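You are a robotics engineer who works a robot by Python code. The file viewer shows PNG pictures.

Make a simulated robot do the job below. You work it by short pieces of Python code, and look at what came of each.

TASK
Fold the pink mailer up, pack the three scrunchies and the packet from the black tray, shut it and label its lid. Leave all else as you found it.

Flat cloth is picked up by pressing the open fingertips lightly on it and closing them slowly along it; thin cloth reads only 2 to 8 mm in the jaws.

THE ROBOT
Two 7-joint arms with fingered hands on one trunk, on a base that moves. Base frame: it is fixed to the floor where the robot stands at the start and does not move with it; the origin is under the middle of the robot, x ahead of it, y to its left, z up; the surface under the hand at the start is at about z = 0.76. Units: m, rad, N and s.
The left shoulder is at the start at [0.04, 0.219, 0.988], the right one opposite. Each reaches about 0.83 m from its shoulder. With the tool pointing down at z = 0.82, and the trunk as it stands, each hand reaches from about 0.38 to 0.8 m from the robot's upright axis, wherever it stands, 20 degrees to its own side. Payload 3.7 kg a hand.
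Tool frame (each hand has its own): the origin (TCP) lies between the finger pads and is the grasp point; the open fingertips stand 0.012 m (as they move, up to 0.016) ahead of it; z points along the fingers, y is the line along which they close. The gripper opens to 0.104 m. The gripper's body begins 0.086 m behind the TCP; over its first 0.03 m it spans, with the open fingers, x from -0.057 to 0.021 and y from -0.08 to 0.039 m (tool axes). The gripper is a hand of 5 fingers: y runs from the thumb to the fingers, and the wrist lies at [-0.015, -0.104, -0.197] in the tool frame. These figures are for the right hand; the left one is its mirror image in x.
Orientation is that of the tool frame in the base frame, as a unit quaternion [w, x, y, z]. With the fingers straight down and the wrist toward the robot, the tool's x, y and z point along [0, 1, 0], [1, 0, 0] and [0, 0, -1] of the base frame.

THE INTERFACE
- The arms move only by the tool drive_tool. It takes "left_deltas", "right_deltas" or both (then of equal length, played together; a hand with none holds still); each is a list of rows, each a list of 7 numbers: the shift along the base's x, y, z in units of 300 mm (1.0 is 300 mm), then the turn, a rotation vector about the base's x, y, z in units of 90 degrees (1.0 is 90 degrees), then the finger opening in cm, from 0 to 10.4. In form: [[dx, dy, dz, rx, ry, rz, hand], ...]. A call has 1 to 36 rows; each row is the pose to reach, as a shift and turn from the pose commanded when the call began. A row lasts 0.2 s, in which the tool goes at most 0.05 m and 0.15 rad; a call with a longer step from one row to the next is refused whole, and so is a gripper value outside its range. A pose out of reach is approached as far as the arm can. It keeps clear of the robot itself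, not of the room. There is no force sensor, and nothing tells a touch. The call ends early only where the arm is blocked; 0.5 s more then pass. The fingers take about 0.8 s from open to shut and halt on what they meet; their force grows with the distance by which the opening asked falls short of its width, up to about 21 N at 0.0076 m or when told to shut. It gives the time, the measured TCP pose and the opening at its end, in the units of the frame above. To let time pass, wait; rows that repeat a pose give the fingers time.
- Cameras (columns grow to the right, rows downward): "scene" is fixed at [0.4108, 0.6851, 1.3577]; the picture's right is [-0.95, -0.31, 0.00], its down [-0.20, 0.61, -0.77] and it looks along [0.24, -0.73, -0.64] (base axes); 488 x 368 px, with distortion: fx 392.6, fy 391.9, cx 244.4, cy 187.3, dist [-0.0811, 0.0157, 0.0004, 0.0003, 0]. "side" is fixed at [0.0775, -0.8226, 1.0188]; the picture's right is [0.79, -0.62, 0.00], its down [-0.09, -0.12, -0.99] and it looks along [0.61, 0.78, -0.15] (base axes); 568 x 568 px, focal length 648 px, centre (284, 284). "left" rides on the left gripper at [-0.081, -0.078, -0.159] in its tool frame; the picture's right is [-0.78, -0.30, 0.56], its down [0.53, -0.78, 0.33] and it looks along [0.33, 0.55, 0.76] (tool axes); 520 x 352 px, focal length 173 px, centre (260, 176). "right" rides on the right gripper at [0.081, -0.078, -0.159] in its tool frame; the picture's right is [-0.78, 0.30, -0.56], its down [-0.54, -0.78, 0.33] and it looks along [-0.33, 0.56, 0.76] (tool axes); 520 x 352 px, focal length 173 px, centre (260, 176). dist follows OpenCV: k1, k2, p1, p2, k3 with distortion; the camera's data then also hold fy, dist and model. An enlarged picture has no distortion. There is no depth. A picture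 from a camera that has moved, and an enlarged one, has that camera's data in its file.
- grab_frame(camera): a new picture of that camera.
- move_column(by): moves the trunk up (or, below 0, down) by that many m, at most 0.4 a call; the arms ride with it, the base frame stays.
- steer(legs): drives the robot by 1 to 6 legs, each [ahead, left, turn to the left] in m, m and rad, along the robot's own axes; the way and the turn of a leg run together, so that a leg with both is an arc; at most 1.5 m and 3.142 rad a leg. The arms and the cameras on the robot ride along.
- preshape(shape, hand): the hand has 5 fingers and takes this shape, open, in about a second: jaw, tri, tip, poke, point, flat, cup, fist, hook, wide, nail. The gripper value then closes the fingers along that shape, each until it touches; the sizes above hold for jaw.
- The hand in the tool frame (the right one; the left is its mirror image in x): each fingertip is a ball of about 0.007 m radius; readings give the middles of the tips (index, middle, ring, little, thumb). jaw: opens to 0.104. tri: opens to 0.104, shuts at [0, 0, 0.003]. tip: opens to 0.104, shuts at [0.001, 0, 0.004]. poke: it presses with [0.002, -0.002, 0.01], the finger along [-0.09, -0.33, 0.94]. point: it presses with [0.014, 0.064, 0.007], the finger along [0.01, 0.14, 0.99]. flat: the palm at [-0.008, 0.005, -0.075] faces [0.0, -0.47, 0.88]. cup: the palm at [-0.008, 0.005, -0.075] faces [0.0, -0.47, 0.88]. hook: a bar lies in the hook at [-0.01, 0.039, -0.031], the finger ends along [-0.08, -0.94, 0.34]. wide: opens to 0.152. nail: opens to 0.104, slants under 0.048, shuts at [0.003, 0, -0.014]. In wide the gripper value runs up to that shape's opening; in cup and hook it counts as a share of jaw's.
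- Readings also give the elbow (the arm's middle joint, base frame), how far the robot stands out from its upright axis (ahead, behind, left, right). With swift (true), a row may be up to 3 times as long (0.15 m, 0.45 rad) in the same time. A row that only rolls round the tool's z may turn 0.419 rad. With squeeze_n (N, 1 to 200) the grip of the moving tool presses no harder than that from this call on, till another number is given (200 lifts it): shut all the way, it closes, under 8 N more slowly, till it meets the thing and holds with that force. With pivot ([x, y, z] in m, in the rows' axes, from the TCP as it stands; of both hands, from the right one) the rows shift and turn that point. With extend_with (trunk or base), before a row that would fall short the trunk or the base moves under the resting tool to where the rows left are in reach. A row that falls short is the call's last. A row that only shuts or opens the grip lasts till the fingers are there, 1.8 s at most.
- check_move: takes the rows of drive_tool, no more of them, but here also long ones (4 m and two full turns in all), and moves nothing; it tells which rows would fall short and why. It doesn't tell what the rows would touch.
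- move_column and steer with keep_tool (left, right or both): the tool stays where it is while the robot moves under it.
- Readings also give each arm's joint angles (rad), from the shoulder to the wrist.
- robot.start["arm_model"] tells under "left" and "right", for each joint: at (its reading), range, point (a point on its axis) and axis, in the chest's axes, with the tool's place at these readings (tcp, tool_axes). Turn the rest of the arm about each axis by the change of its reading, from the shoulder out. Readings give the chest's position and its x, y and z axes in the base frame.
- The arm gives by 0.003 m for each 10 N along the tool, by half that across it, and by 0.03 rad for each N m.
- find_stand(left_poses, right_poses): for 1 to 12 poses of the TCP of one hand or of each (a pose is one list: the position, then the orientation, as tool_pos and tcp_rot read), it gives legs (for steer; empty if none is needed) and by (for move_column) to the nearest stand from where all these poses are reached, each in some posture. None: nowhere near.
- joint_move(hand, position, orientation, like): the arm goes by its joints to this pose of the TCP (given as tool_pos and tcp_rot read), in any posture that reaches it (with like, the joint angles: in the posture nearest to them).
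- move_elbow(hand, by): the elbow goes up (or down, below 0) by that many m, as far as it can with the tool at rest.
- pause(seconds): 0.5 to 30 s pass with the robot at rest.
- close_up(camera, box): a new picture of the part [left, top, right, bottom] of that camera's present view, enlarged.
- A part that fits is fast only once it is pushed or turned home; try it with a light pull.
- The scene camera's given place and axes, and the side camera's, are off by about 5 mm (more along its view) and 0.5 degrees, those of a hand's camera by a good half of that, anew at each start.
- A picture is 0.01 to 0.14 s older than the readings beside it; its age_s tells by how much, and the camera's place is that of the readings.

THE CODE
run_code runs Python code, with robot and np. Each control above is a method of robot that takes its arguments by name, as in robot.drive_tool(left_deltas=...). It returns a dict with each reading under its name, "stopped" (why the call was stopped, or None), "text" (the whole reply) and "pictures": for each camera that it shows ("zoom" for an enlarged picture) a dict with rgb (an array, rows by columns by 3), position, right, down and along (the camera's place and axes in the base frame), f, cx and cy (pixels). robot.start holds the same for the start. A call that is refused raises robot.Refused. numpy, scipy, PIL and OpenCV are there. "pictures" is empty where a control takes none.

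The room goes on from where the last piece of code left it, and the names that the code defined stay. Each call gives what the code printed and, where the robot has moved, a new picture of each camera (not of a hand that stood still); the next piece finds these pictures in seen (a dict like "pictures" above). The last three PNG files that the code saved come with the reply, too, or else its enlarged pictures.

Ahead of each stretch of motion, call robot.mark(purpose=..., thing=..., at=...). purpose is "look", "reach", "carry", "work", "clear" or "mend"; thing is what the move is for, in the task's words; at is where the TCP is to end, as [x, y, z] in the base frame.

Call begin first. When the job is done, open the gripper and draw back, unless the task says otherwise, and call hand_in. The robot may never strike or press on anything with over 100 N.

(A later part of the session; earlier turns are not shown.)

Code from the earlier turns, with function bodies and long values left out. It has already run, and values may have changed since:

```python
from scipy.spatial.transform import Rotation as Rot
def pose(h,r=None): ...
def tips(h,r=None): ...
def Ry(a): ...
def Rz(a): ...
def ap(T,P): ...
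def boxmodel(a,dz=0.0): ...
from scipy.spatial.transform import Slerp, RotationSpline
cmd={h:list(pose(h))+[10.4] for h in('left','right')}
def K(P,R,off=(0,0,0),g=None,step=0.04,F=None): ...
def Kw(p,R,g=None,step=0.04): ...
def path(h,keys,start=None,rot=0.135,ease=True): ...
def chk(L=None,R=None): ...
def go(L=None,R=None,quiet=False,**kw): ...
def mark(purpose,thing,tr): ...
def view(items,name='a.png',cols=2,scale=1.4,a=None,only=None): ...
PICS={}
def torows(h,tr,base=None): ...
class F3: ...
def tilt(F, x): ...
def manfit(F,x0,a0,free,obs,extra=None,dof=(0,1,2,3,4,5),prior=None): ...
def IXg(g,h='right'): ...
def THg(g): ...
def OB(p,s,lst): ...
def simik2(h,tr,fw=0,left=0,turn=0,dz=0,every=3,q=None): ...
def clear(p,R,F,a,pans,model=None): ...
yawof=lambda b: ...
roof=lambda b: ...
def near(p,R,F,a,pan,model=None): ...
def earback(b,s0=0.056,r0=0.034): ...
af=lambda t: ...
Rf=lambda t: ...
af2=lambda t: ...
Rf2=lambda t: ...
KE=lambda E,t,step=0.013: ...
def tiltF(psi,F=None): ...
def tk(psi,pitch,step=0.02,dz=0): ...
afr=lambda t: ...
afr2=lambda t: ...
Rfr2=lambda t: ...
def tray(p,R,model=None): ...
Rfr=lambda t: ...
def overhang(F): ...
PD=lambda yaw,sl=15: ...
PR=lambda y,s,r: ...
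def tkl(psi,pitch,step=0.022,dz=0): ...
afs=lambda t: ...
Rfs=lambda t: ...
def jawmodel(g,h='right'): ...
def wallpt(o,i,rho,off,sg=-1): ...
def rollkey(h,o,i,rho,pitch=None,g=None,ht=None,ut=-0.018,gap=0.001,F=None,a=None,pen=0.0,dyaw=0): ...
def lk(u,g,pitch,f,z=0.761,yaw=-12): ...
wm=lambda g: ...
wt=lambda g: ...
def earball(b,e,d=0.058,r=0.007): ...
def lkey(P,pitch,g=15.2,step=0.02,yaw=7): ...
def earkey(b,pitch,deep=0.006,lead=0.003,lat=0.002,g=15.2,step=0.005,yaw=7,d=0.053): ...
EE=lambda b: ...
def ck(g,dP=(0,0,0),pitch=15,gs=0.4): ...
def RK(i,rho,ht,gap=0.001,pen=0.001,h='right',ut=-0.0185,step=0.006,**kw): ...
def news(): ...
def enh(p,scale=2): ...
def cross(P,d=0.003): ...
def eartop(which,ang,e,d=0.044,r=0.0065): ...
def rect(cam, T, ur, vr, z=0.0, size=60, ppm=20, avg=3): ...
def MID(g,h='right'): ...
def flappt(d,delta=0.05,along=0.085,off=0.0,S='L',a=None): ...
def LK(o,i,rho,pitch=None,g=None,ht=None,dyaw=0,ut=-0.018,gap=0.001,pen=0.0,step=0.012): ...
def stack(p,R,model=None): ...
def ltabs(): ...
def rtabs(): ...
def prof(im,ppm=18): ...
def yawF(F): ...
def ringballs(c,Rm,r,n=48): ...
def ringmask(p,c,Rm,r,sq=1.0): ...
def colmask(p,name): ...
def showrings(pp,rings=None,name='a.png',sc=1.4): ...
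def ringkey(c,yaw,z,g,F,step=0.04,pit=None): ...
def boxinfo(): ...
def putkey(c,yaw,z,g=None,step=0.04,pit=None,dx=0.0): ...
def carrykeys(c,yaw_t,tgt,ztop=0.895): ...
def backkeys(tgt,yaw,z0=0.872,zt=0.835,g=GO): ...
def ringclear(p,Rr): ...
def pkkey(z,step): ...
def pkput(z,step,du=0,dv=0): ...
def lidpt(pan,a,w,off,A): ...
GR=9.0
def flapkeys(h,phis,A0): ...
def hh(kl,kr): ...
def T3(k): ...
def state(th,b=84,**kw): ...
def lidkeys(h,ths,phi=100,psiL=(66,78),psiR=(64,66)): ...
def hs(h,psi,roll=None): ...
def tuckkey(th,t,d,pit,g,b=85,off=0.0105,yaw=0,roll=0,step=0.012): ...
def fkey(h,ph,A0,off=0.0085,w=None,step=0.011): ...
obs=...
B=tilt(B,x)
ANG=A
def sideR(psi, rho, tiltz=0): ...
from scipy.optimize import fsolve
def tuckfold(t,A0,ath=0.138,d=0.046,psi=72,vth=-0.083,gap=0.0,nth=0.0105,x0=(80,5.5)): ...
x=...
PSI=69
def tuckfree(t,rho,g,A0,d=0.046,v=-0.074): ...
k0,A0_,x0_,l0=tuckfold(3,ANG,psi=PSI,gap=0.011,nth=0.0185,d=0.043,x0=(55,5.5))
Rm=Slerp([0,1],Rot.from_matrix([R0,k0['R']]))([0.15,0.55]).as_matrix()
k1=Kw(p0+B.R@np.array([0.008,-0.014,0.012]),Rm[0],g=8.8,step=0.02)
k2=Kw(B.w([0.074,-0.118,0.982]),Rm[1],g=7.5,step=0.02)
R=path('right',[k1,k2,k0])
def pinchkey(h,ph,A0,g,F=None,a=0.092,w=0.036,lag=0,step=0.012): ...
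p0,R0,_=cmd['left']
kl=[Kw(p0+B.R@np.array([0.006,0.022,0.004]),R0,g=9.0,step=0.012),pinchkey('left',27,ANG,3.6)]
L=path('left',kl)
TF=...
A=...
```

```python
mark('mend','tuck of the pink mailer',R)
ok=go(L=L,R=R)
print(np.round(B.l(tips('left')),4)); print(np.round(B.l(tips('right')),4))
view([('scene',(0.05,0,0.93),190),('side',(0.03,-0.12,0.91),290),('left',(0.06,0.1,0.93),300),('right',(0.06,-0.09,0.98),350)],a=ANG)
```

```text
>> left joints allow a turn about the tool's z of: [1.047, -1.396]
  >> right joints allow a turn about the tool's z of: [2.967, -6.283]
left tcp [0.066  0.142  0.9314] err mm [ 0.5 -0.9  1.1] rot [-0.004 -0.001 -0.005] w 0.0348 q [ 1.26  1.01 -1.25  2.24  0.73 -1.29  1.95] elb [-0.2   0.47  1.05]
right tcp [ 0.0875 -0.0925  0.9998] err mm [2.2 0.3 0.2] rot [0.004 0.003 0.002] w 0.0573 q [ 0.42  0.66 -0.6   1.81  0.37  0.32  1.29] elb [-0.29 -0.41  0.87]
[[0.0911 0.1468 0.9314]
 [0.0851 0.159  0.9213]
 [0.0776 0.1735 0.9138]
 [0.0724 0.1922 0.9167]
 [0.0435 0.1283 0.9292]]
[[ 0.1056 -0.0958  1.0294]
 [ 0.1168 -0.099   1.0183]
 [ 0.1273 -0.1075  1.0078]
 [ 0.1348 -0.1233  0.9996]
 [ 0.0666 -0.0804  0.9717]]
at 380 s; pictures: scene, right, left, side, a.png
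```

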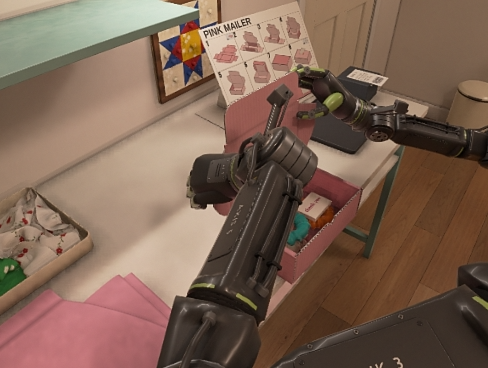

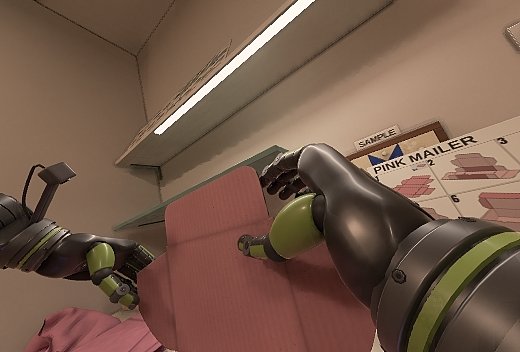

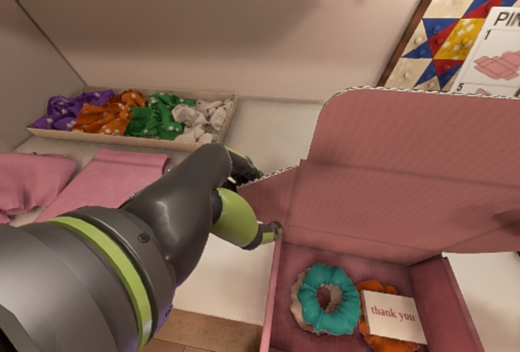

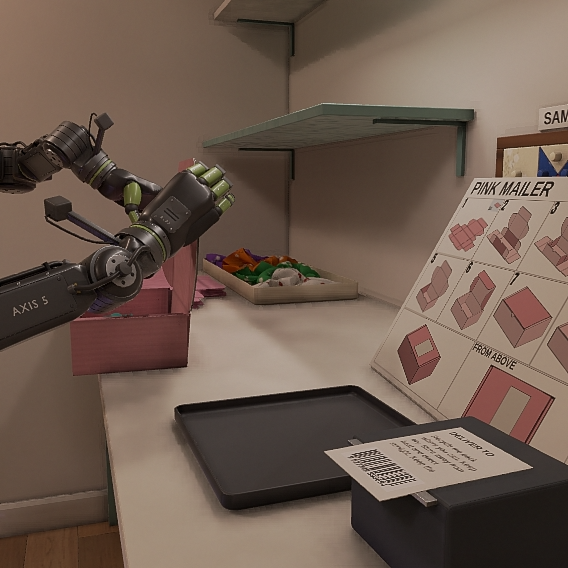

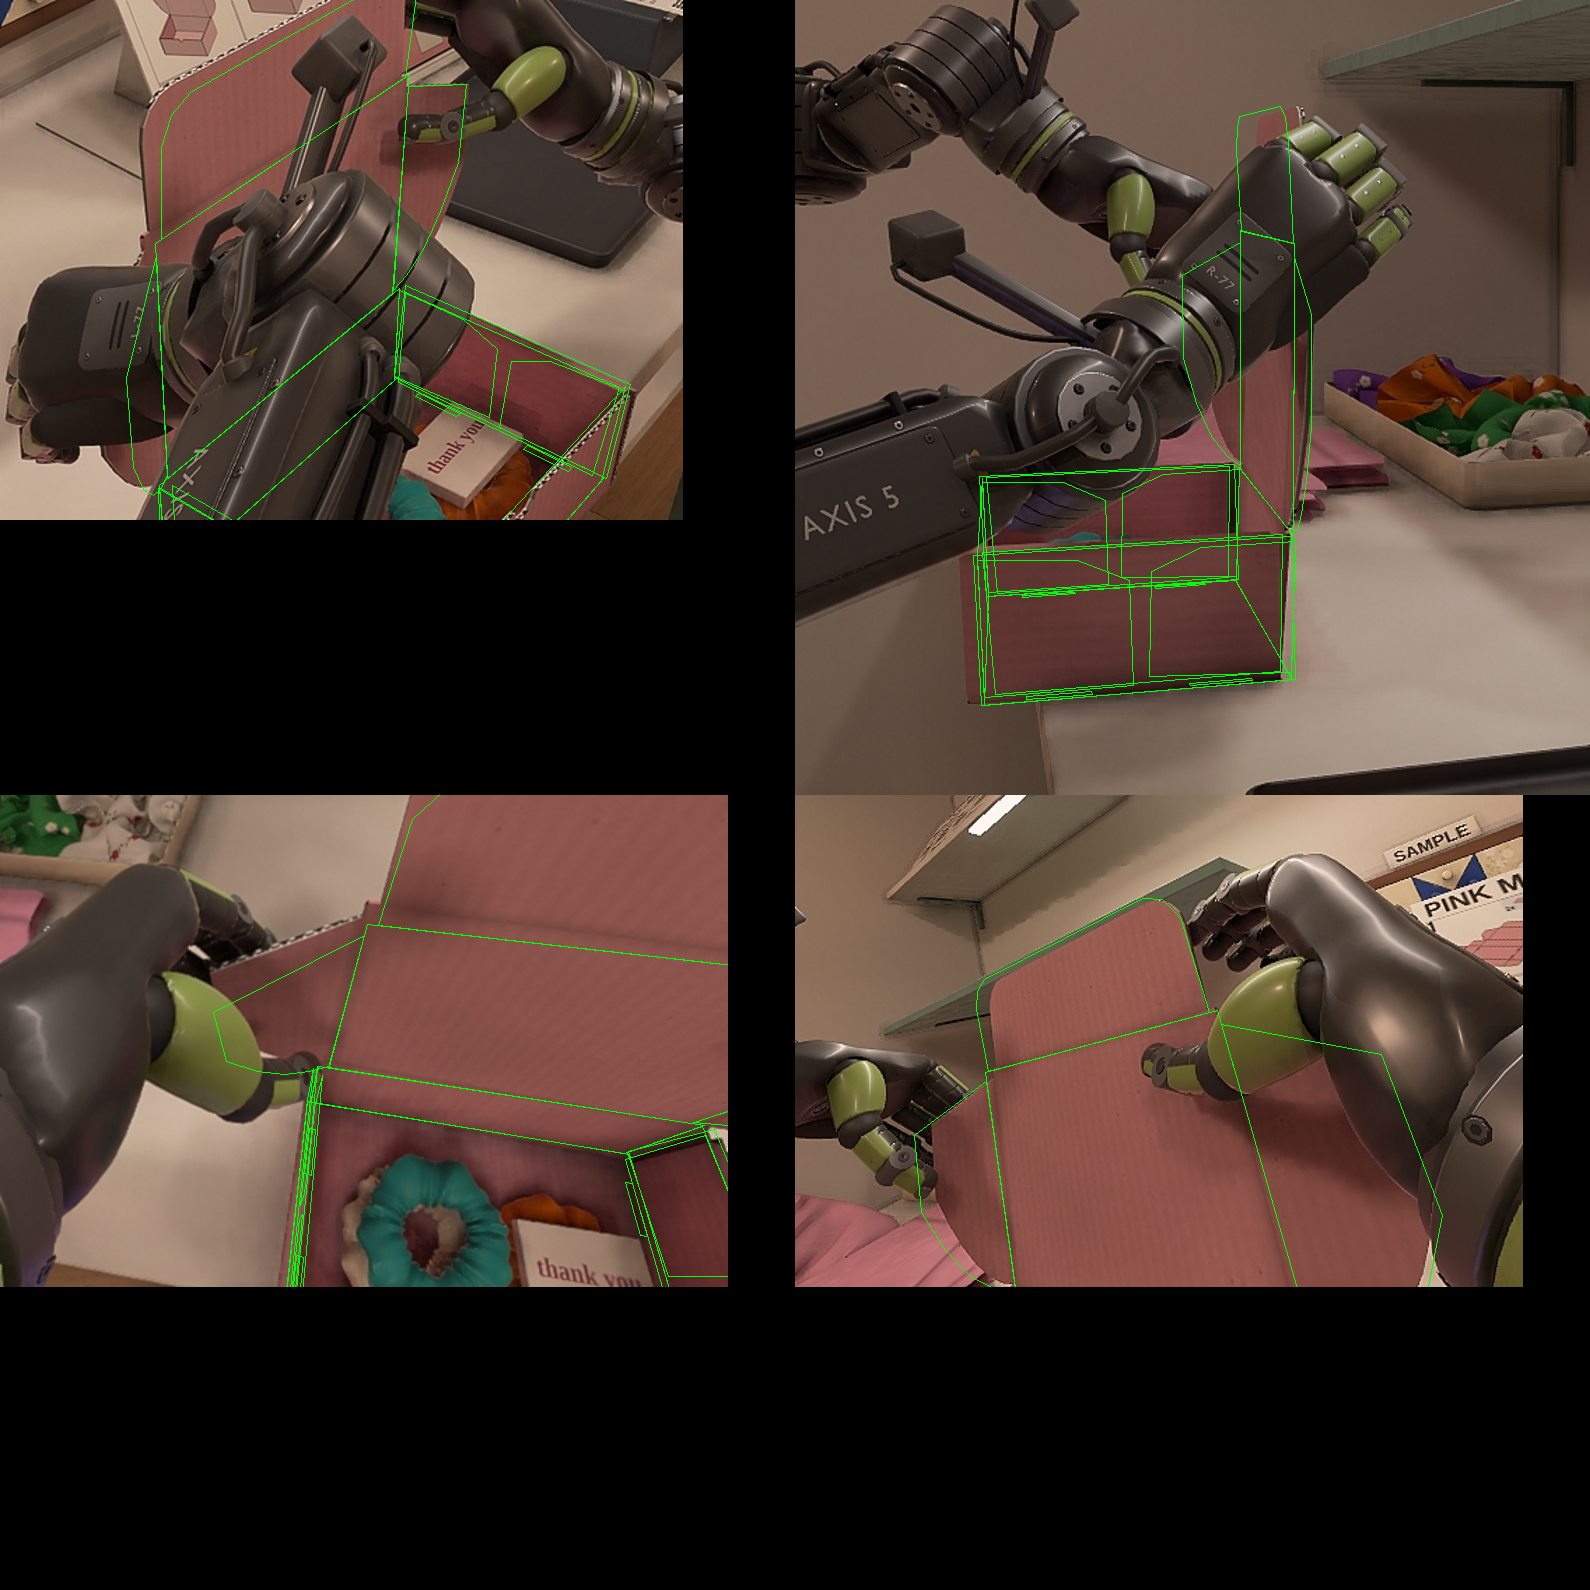

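```python
obs=OB(PICS[1],1.4,[((174,702),'oR',(-.0776,-.1195)),((165,559),'oR',(-.0776,-.195)),((488,680),'oR',(.0776,-.1195))])
obs+=OB(PICS[0],1.4,[((468,84),'dR',(.269,-.1735)),((637,393),'oR',(-.0776,-.195)),((141,234),'l',(.300,.1093))])
obs+=OB(PICS[2],1.4,[((366,108),'l',(.300,.1093)),((709,332),'l',(.150,-.1093))])
obs+=OB(PICS[3],1.4,[((197,280),'l',(.300,.1093)),((422,215),'l',(.300,-.1093)),((136,328),'dL',(.269,.1735)),((352,105),'t',(.369,-.085))])
x,A=manfit(B,[0]*6,ANG,['b','l','dL','dR','t'],obs,dof=(0,1,5))
B=tilt(B,x); ANG=A; boxinfo()
print(np.round(B.l(tips('left')),4)); print(np.round(B.l(tips('right')),4))
view([('scene',(0.05,0,0.93),190),('side',(0.03,-0.12,0.91),290),('left',(0.06,0.1,0.93),300),('right',(0.06,-0.09,0.98),350)],a=ANG)
```

```text
x [-0.0023  0.0015  0.      0.      0.     -1.8252] {'b': 86.6, 'l': -0.3, 'dL': 22.8, 'dR': -1.0, 't': 3.6} res mm [-0.2  1.1  0.3 -2.1  0.4  0.4 -0.1  0.2  0.1 -0.4  2.5  1.4  2.   3.  -7.3  3.7  2.9 -4.4  1.3  0.3  1.2  3.2  0.1 -0.8]
box [-0.0714 -0.01    0.7615] -0.0 margins [-0.034, -0.021]
[[0.0887 0.1482 0.9314]
 [0.0824 0.1602 0.9213]
 [0.0744 0.1745 0.9138]
 [0.0686 0.1929 0.9167]
 [0.0418 0.1282 0.9292]]
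[[ 0.111  -0.0938  1.0294]
 [ 0.1222 -0.0967  1.0183]
 [ 0.133  -0.1049  1.0078]
 [ 0.141  -0.1204  0.9996]
 [ 0.0715 -0.0797  0.9717]]
at 380 s; pictures: a.png
```

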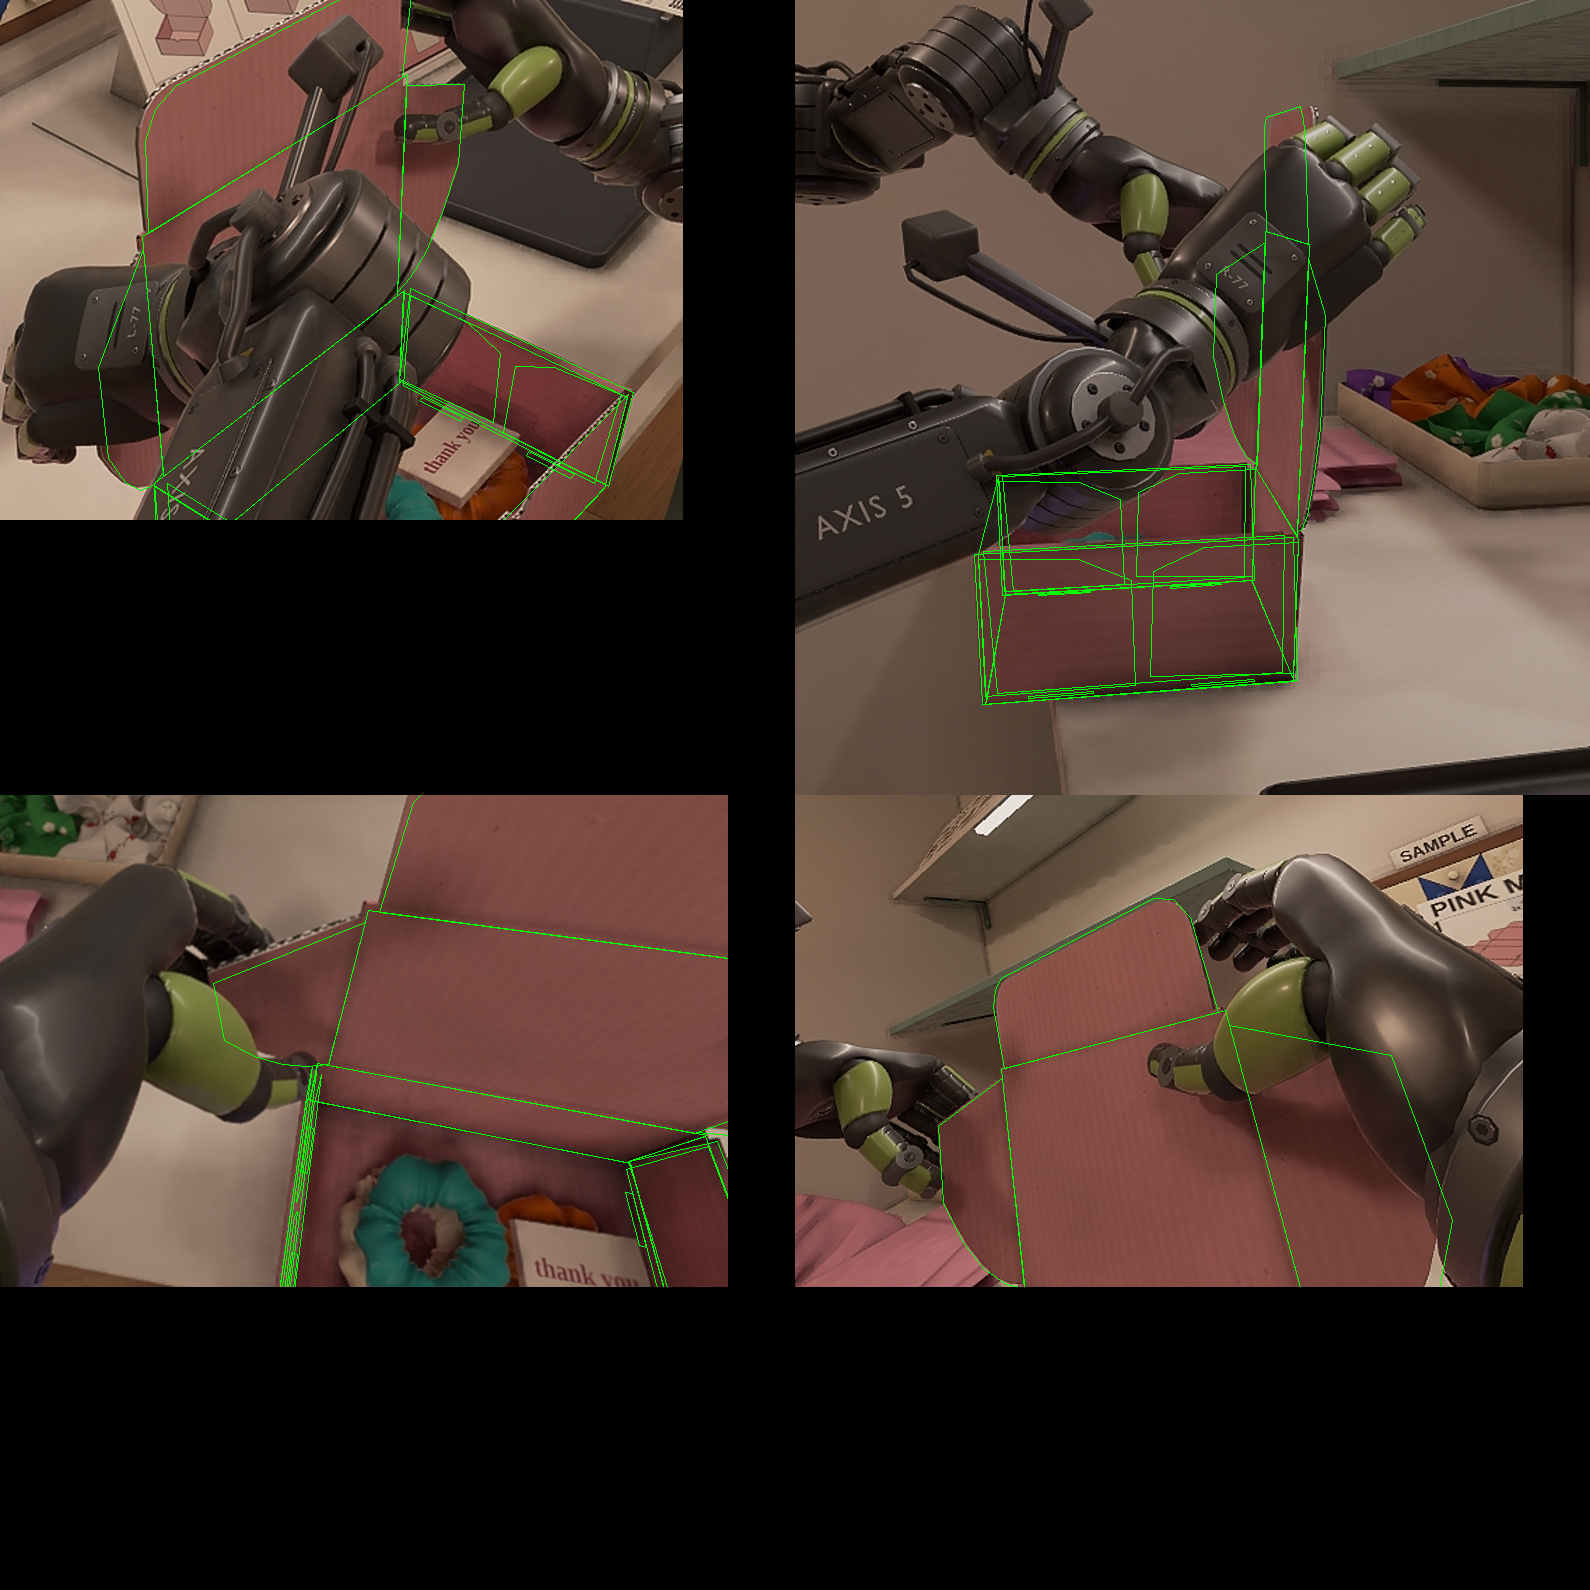

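```python
ANG.update(b=85.5,l=0.2,dL=21.5,dR=0,t=3.5)
def pinchkey(h,ph,A0,g,F=None,a=0.092,w=0.036,lag=0,step=0.012,nat=5):
    pan='dL' if h=='left' else 'dR'; A=dict(A0); A[pan]=ph; th=A['b']+A['l']-90
    R=Ry(-th*0.5)@hs(h,90-ph+lag)@Rz(nat if h=='left' else -nat)
    return K(lidpt(pan,a,w,0,A),R,(0,0,0.003),g=g,step=step,F=F)
GT=4.15
def tuckfold2(t,A0,ath=0.139,vth=-0.082,gap=0.0,nth=0.0105):
    A=dict(A0,t=t); M=boxmodel(A); Pth=ap(M['l'][0],[0.150+ath,vth,nth]); Ti=np.linalg.inv(M['t'][0])
    loc=lambda r:ap(Ti,Pth+sideR(PSI,r)@(IXg(GT)-THg(GT)))
    r=fsolve(lambda r:(loc(r[0])[2]+0.0085+gap)*1000,[65+0.75*t])[0]
    return K(Pth,sideR(PSI,r),THg(GT),g=GT,step=0.012),A,r,loc(r)
TF=[tuckfold2(3.5,ANG,gap=0.008,nth=0.0135),tuckfold2(3.5,ANG,gap=0.003,nth=0.011)]+[tuckfold2(t,ANG,gap=0.002*(1-t/50) if t<50 else 0) for t in(10,18,27,36,45,53,60)]
for k,A,r,l in TF: print(A['t'],round(r,1),np.round(l,3),clear(k['p'],k['R'],B,A,['l','t','dR'],jawmodel(GT)))
kp=pinchkey('left',22,ANG,0)
L=[[kp['p'],kp['R'],2.2],[kp['p'],kp['R'],1.0],[kp['p'],kp['R'],0.0]]
R=[T3(TF[0][0]),T3(TF[0][0]),T3(TF[1][0])]
print(np.degrees(Rot.from_matrix(R[0][1]@cmd['right'][1].T).magnitude()),np.degrees(Rot.from_matrix(L[0][1]@cmd['left'][1].T).magnitude()))
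```

```text
3.5 47.9 [ 0.336 -0.092 -0.016] {'l': (4.1, 'th'), 't': (6.7, 'ix2'), 'dR': (7.4, 'palm'), 'table': (110.6, 'wrist')}
3.5 57.4 [ 0.34  -0.09  -0.011] {'l': (1.5, 'th'), 't': (0.7, 'ix2'), 'dR': (10.9, 'palm'), 'table': (104.8, 'wrist')}
10 65.4 [ 0.342 -0.087 -0.01 ] {'l': (1.0, 'th'), 't': (-0.9, 'ix2'), 'dR': (11.8, 'th2'), 'table': (101.6, 'wrist')}
18 73.0 [ 0.344 -0.084 -0.01 ] {'l': (0.9, 'th'), 't': (-1.1, 'ix2'), 'dR': (10.9, 'th2'), 'table': (99.8, 'wrist')}
27 81.9 [ 0.346 -0.081 -0.009] {'l': (0.8, 'th'), 't': (-1.0, 'ix2'), 'dR': (9.8, 'th2'), 'table': (99.6, 'wrist')}
36 91.2 [ 0.348 -0.078 -0.009] {'l': (0.8, 'th'), 't': (-0.8, 'ix2'), 'dR': (8.5, 'th2'), 'table': (101.2, 'wrist')}
45 100.7 [ 0.35  -0.075 -0.009] {'l': (0.7, 'th'), 't': (-1.0, 'ix2'), 'dR': (6.2, 'th3'), 'table': (105.0, 'wrist')}
53 109.3 [ 0.352 -0.072 -0.008] {'l': (0.6, 'th'), 't': (-1.0, 'ix2'), 'dR': (4.2, 'th3'), 'table': (110.1, 'wrist')}
60 116.7 [ 0.353 -0.07  -0.008] {'l': (0.4, 'th2'), 't': (-0.8, 'ix2'), 'dR': (2.5, 'th3'), 'table': (103.1, 'cam')}
2.296133589517042 11.04044661037636
at 380 s; pictures: none, as the robot has not moved
```

```python
kp['g']=1.4
L=path('left',[kp],ease=False); L+=[[kp['p'],kp['R'],0.4],[kp['p'],kp['R'],0.0]]
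R=[T3(TF[0][0])]+path('right',[TF[1][0]],start=T3(TF[0][0]),ease=False)
R+=[R[-1]]*(len(L)-len(R))
R+=path('right',[k for k,_,_,_ in TF[2:]],start=R[-1],rot=0.14,ease=False)
print(len(L),len(R))
mark('work','tuck of the pink mailer',R)
ok=go(L=L,R=R)
print(np.round(B.l(tips('left')),4)); print(np.round(B.l(tips('right')),4))
ANG.update(t=60)
view([('scene',(0.05,0,0.93),190),('side',(0.03,-0.12,0.91),290),('left',(0.06,0.05,0.93),400),('right',(0.06,-0.05,0.96),400)],a=ANG)
```

```text
4 12
  >> left joints allow a turn about the tool's z of: [0.698, -1.745]
  >> right joints allow a turn about the tool's z of: [4.014, -6.283]
left tcp [0.0755 0.1447 0.9297] err mm [ 0.8  0.5 -0.8] rot [ 0.001 -0.006 -0.   ] w 0.0 q [ 1.26  1.06 -1.25  2.15  0.85 -1.09  1.69] elb [-0.22  0.47  1.05]
right tcp [ 0.0696 -0.0813  0.9996] err mm [ 0.4 -1.9 -0.3] rot [0.007 0.012 0.006] w 0.0406 q [ 0.65  0.6  -0.66  1.45 -0.16  1.09  0.84] elb [-0.21 -0.4   0.9 ]
[[0.0829 0.1386 0.9288]
 [0.0768 0.1535 0.9208]
 [0.07   0.1656 0.9143]
 [0.0645 0.1857 0.916 ]
 [0.0691 0.1397 0.9278]]
[[ 0.0552 -0.0732  1.021 ]
 [ 0.0693 -0.0768  1.0287]
 [ 0.0811 -0.0855  1.0364]
 [ 0.0879 -0.1011  1.0455]
 [ 0.0762 -0.0812  0.9767]]
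at 384 s; pictures: scene, right, left, side, a.png
```

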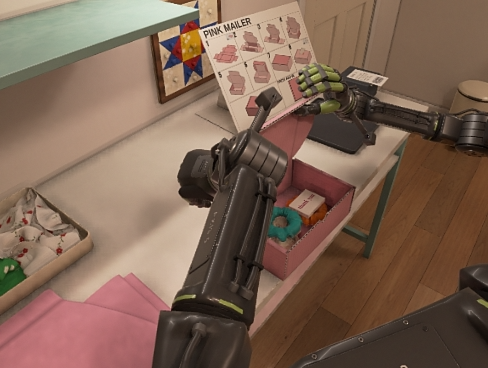

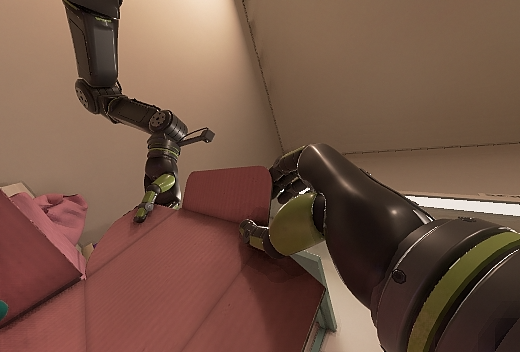

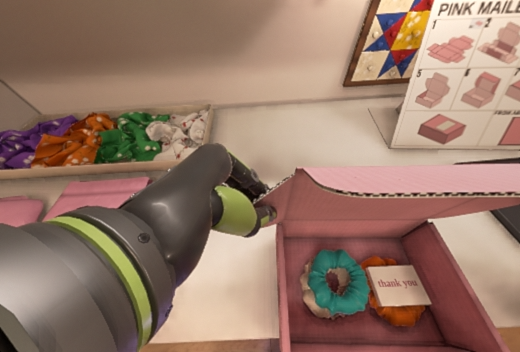

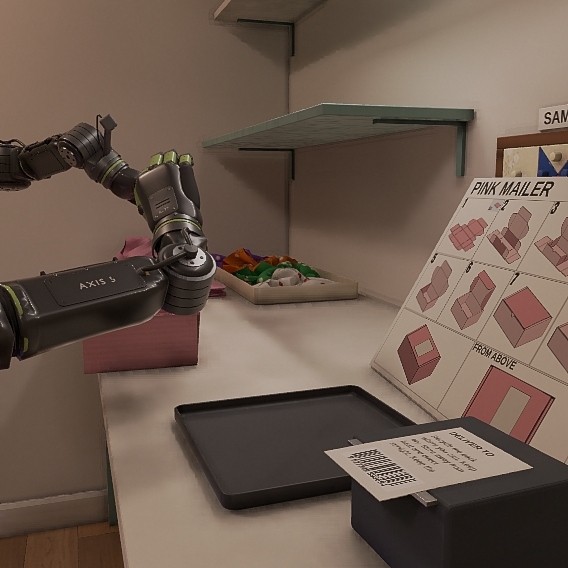

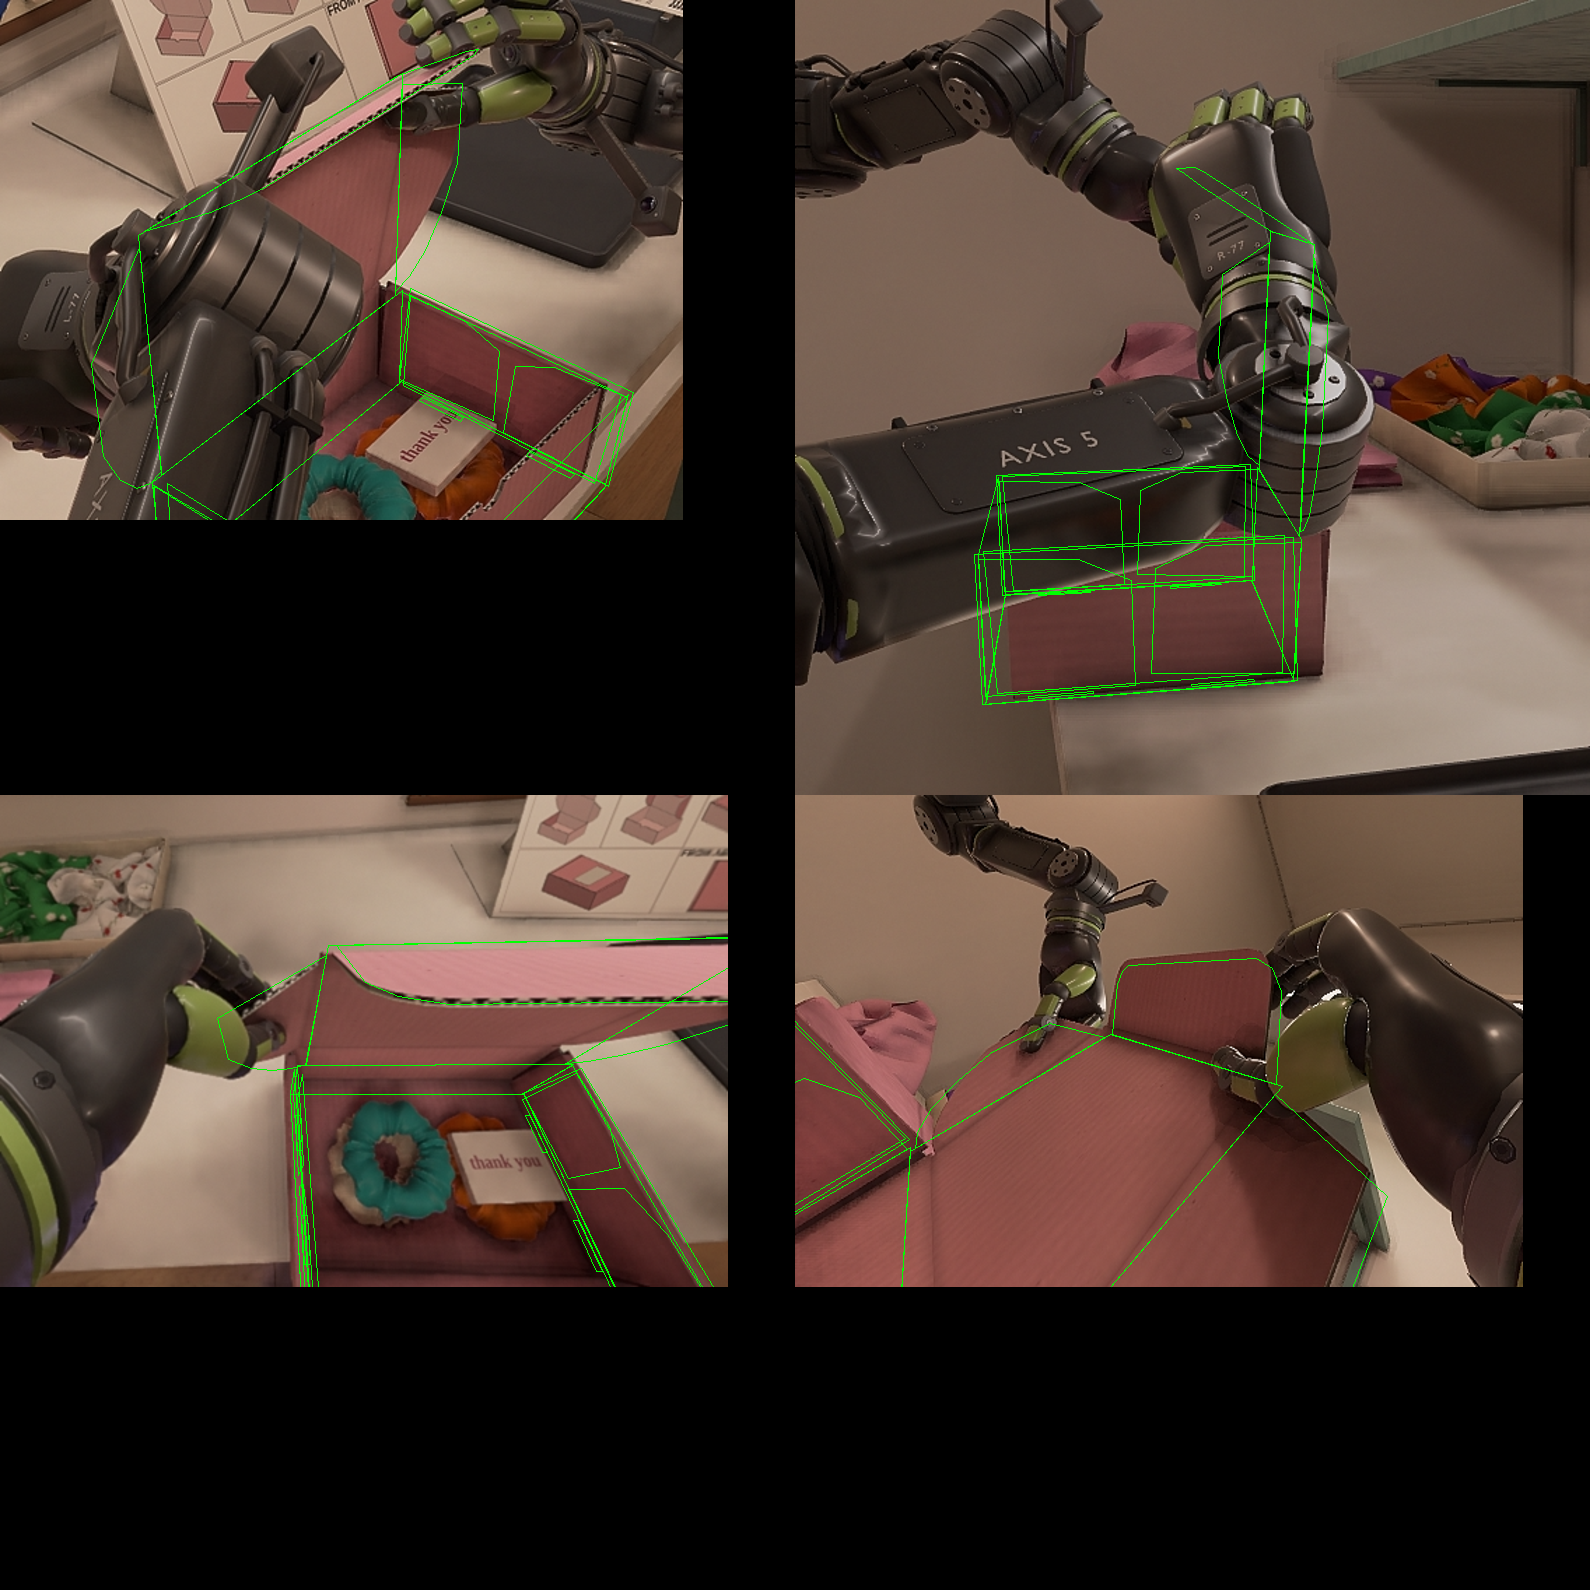

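```python
obs=OB(PICS[1],1.4,[((218,697),'oR',(-.0776,-.1195)),((527,673),'oR',(.0776,-.1195))])
obs+=OB(PICS[0],1.4,[((603,387),'oR',(-.0776,-.195)),((381,285),'l',(.150,-.1093))])
obs+=OB(PICS[2],1.4,[((326,159),'l',(.300,.1093)),((298,259),'l',(.150,.1093)),((560,253),'l',(.150,-.1093)),((425,206),'t',(.369,.085))])
obs+=OB(PICS[3],1.4,[((315,239),'l',(.300,.1093)),((458,155),'t',(.369,-.085)),((338,164),'t',(.369,.085)),((577,387),'dR',(.269,-.1735))])
x,A=manfit(B,[0]*6,ANG,['b','l','dR','t'],obs,dof=(0,1,5))
B=tilt(B,x); ANG=A; boxinfo()
Ti=np.linalg.inv(boxmodel(ANG)['t'][0]); Tl=np.linalg.inv(boxmodel(ANG)['l'][0]); Td=np.linalg.inv(boxmodel(ANG)['dL'][0])
print('index in tuck',np.round(ap(Ti,B.l(tips('right'))[0]),4),'thumb in lid',np.round(ap(Tl,B.l(tips('right'))[4]),4))
print('left in flap',np.round(ap(Td,B.l(tips('left'))),4))
view([('scene',(0.05,0,0.93),190),('side',(0.03,-0.12,0.91),290),('left',(0.06,0.05,0.93),400),('right',(0.06,-0.05,0.96),400)],a=ANG)
```

```text
x [ 0.0165  0.0045  0.      0.      0.     -0.9507] {'b': 89.3, 'l': 2.9, 'dR': 0.1, 't': 49.4} res mm [ 0.3  0.8  1.4  2.1  1.7 -0.2 -0.7  3.8 -1.6 -1.8  2.8 -2.9 -4.8  4.7  5.3 -0.6 -1.8 -3.3  0.8  0.5 -2.8  4.1  0.8 -0.3]
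box [-0.0549 -0.0055  0.7615] -1.0 margins [-0.019, -0.002]
index in tuck [ 0.3468 -0.0771 -0.0083] thumb in lid [ 0.2917 -0.0848  0.0106]
left in flap [[ 0.2437  0.1367 -0.0008]
 [ 0.236   0.153  -0.    ]
 [ 0.2298  0.1668  0.0023]
 [ 0.2316  0.1875  0.0004]
 [ 0.2432  0.1426  0.0118]]
at 384 s; pictures: a.png
```

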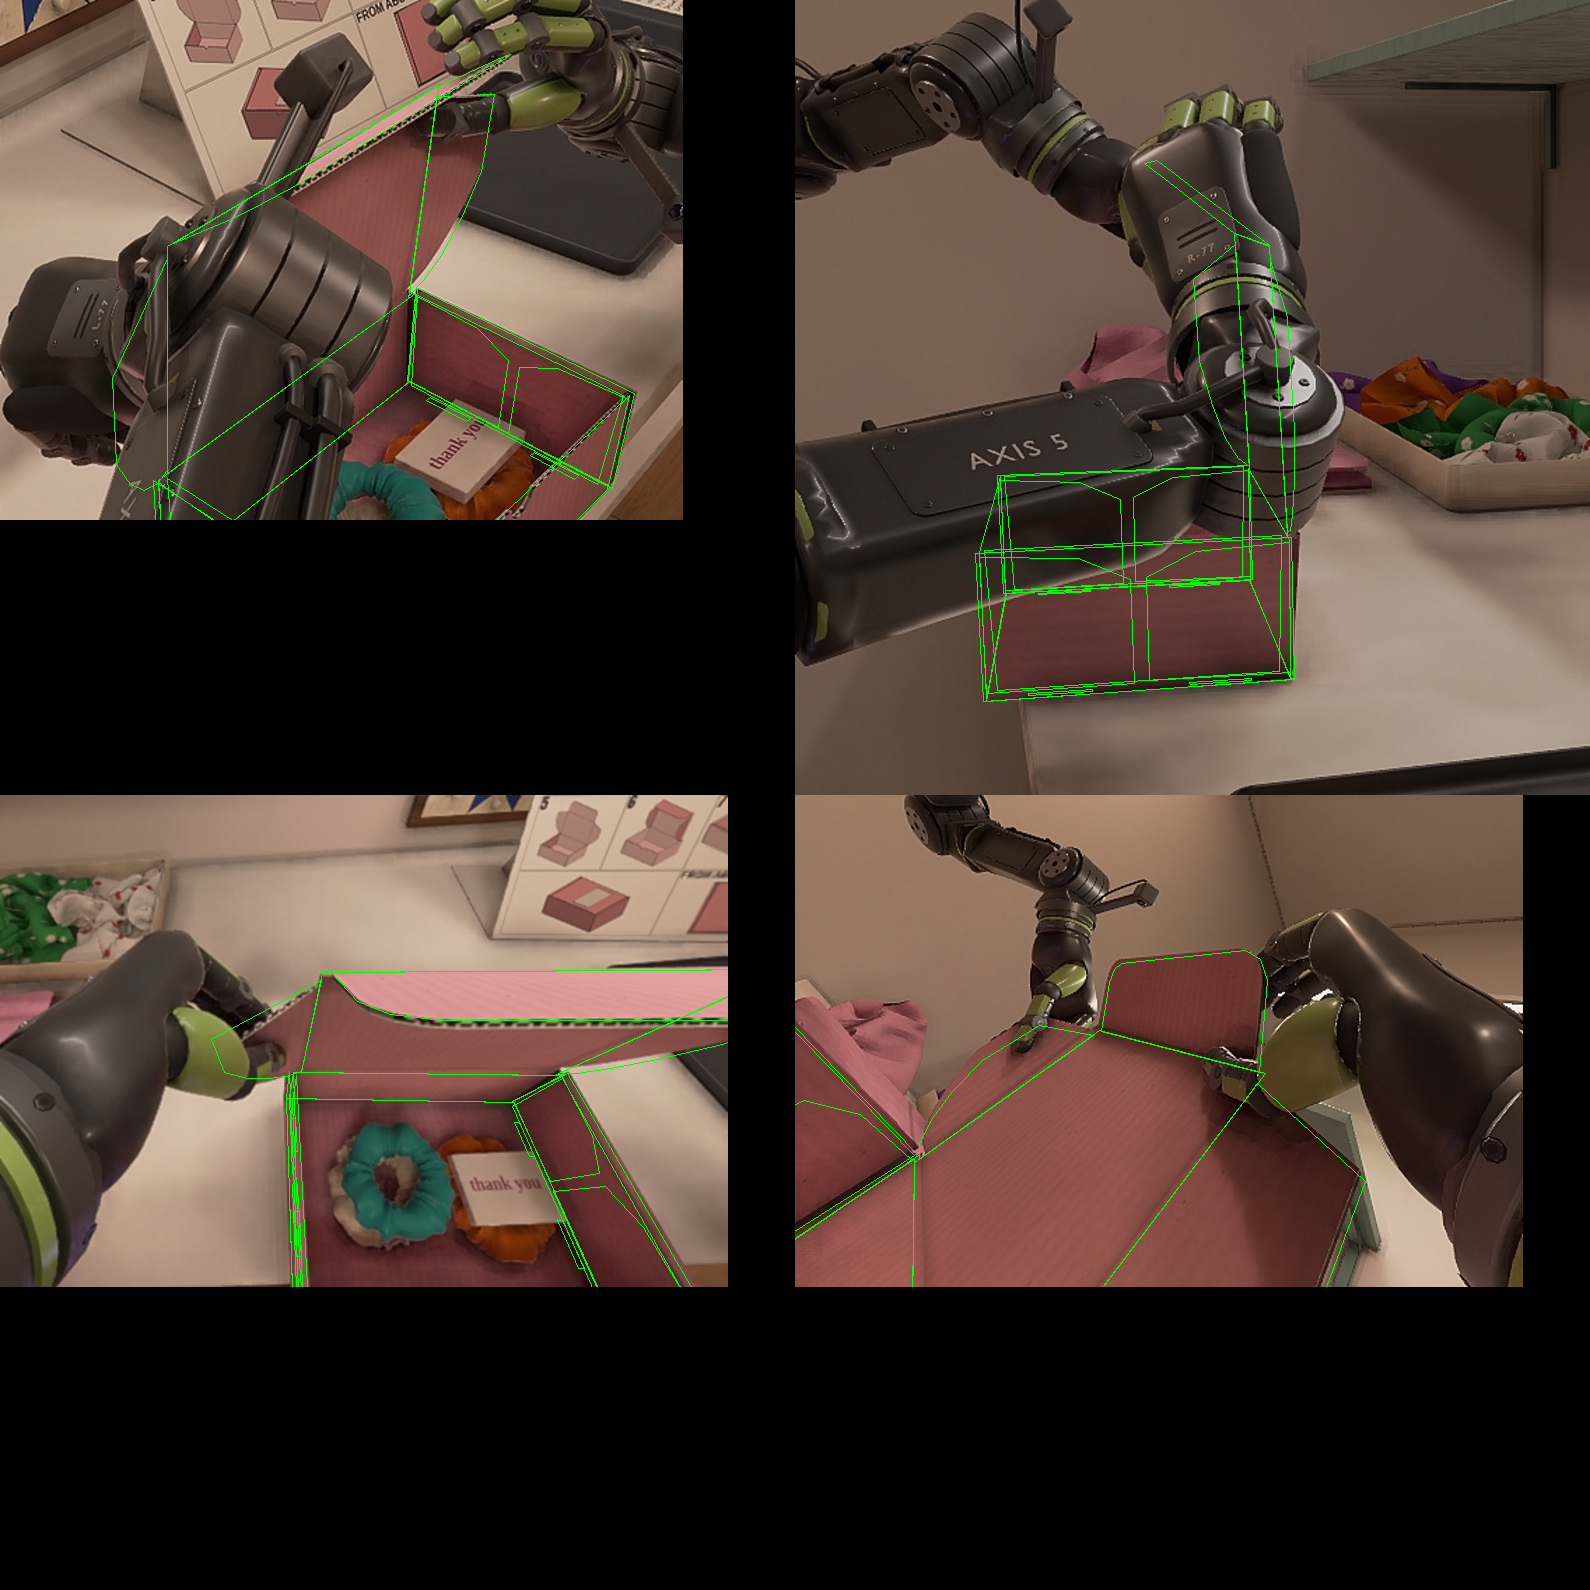

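```python
ANG.update(dL=28)
th0=ANG['b']+ANG['l']-90
Rcur=B.R.T@cmd['right'][1]
def tuckfree(t,drho,d,v=-0.076):
    A=dict(ANG,t=t); P=ap(boxmodel(A)['t'][0],[0.3+d,v,-0.0085]); return K(P,Rcur@Rz(drho),IXg(GT),g=GT,step=0.012),A
print(np.degrees(Rot.from_matrix(sideR(PSI,120).T@sideR(PSI,121)).as_rotvec()))
sg=np.sign(Rot.from_matrix(sideR(PSI,120).T@sideR(PSI,121)).as_rotvec()[2])
TF=[tuckfree(t,sg*dr,d) for t,dr,d in((57,2,0.047),(68,4,0.046),(80,5,0.045),(92,6,0.044),(104,6,0.044),(115,7,0.045),(123,8,0.046))]
for k,A in TF: print(A['t'],np.round(B.l(k['p']),3),clear(k['p'],k['R'],B,A,['l','t','dR','oR'],jawmodel(GT)))
R=[T3(k) for k,A in TF]
r=robot.check_move(right_deltas=torows('right',R)); print(r['text'].split('\n')[0])
```

```text
[ 0.  0. -1.]
57 [ 0.052 -0.086  0.996] {'l': (-3.1, 'th2'), 't': (-0.6, 'ix2'), 'dR': (-0.6, 'th3'), 'oR': (94.4, 'cam'), 'table': (97.5, 'cam')}
68 [ 0.048 -0.086  0.988] {'l': (-0.0, 'th2'), 't': (-0.1, 'ix'), 'dR': (2.1, 'th3'), 'oR': (92.4, 'cam'), 'table': (89.3, 'cam')}
80 [ 0.045 -0.086  0.98 ] {'l': (2.5, 'th2'), 't': (-0.0, 'ix'), 'dR': (4.5, 'th3'), 'oR': (89.0, 'th3'), 'table': (80.2, 'cam')}
92 [ 0.044 -0.086  0.971] {'l': (3.2, 'th2'), 't': (-0.0, 'ix'), 'dR': (5.0, 'th3'), 'oR': (80.5, 'th3'), 'table': (70.8, 'cam')}
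104 [ 0.044 -0.086  0.961] {'l': (3.7, 'th2'), 't': (-0.0, 'ix'), 'dR': (5.4, 'th3'), 'oR': (71.2, 'th3'), 'table': (61.4, 'cam')}
115 [ 0.045 -0.086  0.953] {'l': (2.5, 'th2'), 't': (-0.0, 'ix'), 'dR': (4.1, 'th3'), 'oR': (63.1, 'th3'), 'table': (52.5, 'cam')}
123 [ 0.047 -0.086  0.947] {'l': (0.6, 'th2'), 't': (-0.0, 'ix'), 'dR': (2.0, 'th3'), 'oR': (57.4, 'th3'), 'table': (45.9, 'cam')}
every row is in reach
at 384 s; pictures: scene, side
```

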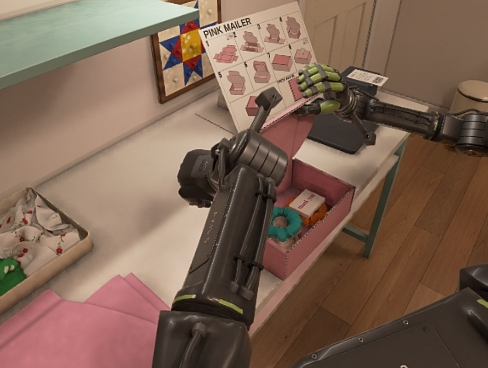

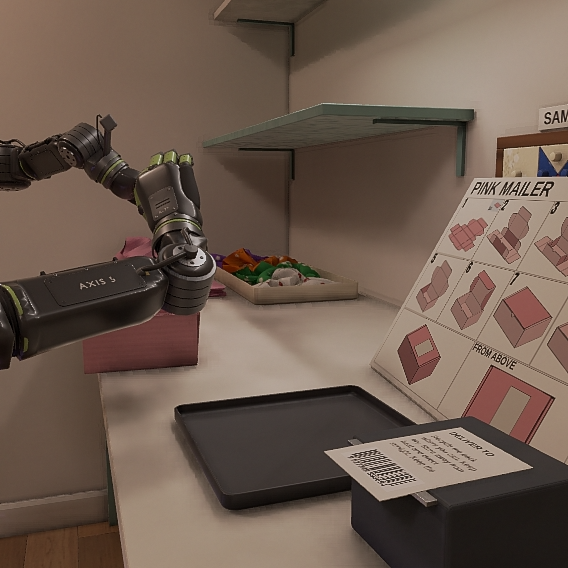

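```python
TF=[tuckfree(t,sg*dr,d) for t,dr,d in((58,0,0.047),(69,3,0.046),(81,5,0.045),(93,6,0.044),(105,6,0.044),(116,7,0.045),(123,8,0.046))]
R=[T3(k) for k,A in TF]
mark('work','tuck of the pink mailer',R)
ok=go(R=R)
ANG.update(t=123)
view([('scene',(0.05,0,0.91),190),('side',(0.03,-0.12,0.91),290),('left',(0.06,0.05,0.93),400),('right',(0.06,-0.05,0.94),400)],a=ANG)
```

```text
>> right joints allow a turn about the tool's z of: [4.363, -6.283]
left tcp [0.0571 0.1405 0.9311] err mm [ 1.3 -0.2  0.6] rot [-0.002 -0.004 -0.001] w 0.0 q [ 1.26  1.06 -1.25  2.15  0.85 -1.09  1.69] elb [-0.25  0.46  1.05]
right tcp [ 0.0479 -0.0867  0.948 ] err mm [ 0.8 -0.4  1.4] rot [0.007 0.005 0.005] w 0.0424 q [ 0.62  0.56 -0.68  1.32 -0.24  1.26  0.68] elb [-0.23 -0.4   0.89]
at 386 s; pictures: scene, right, side, a.png
```

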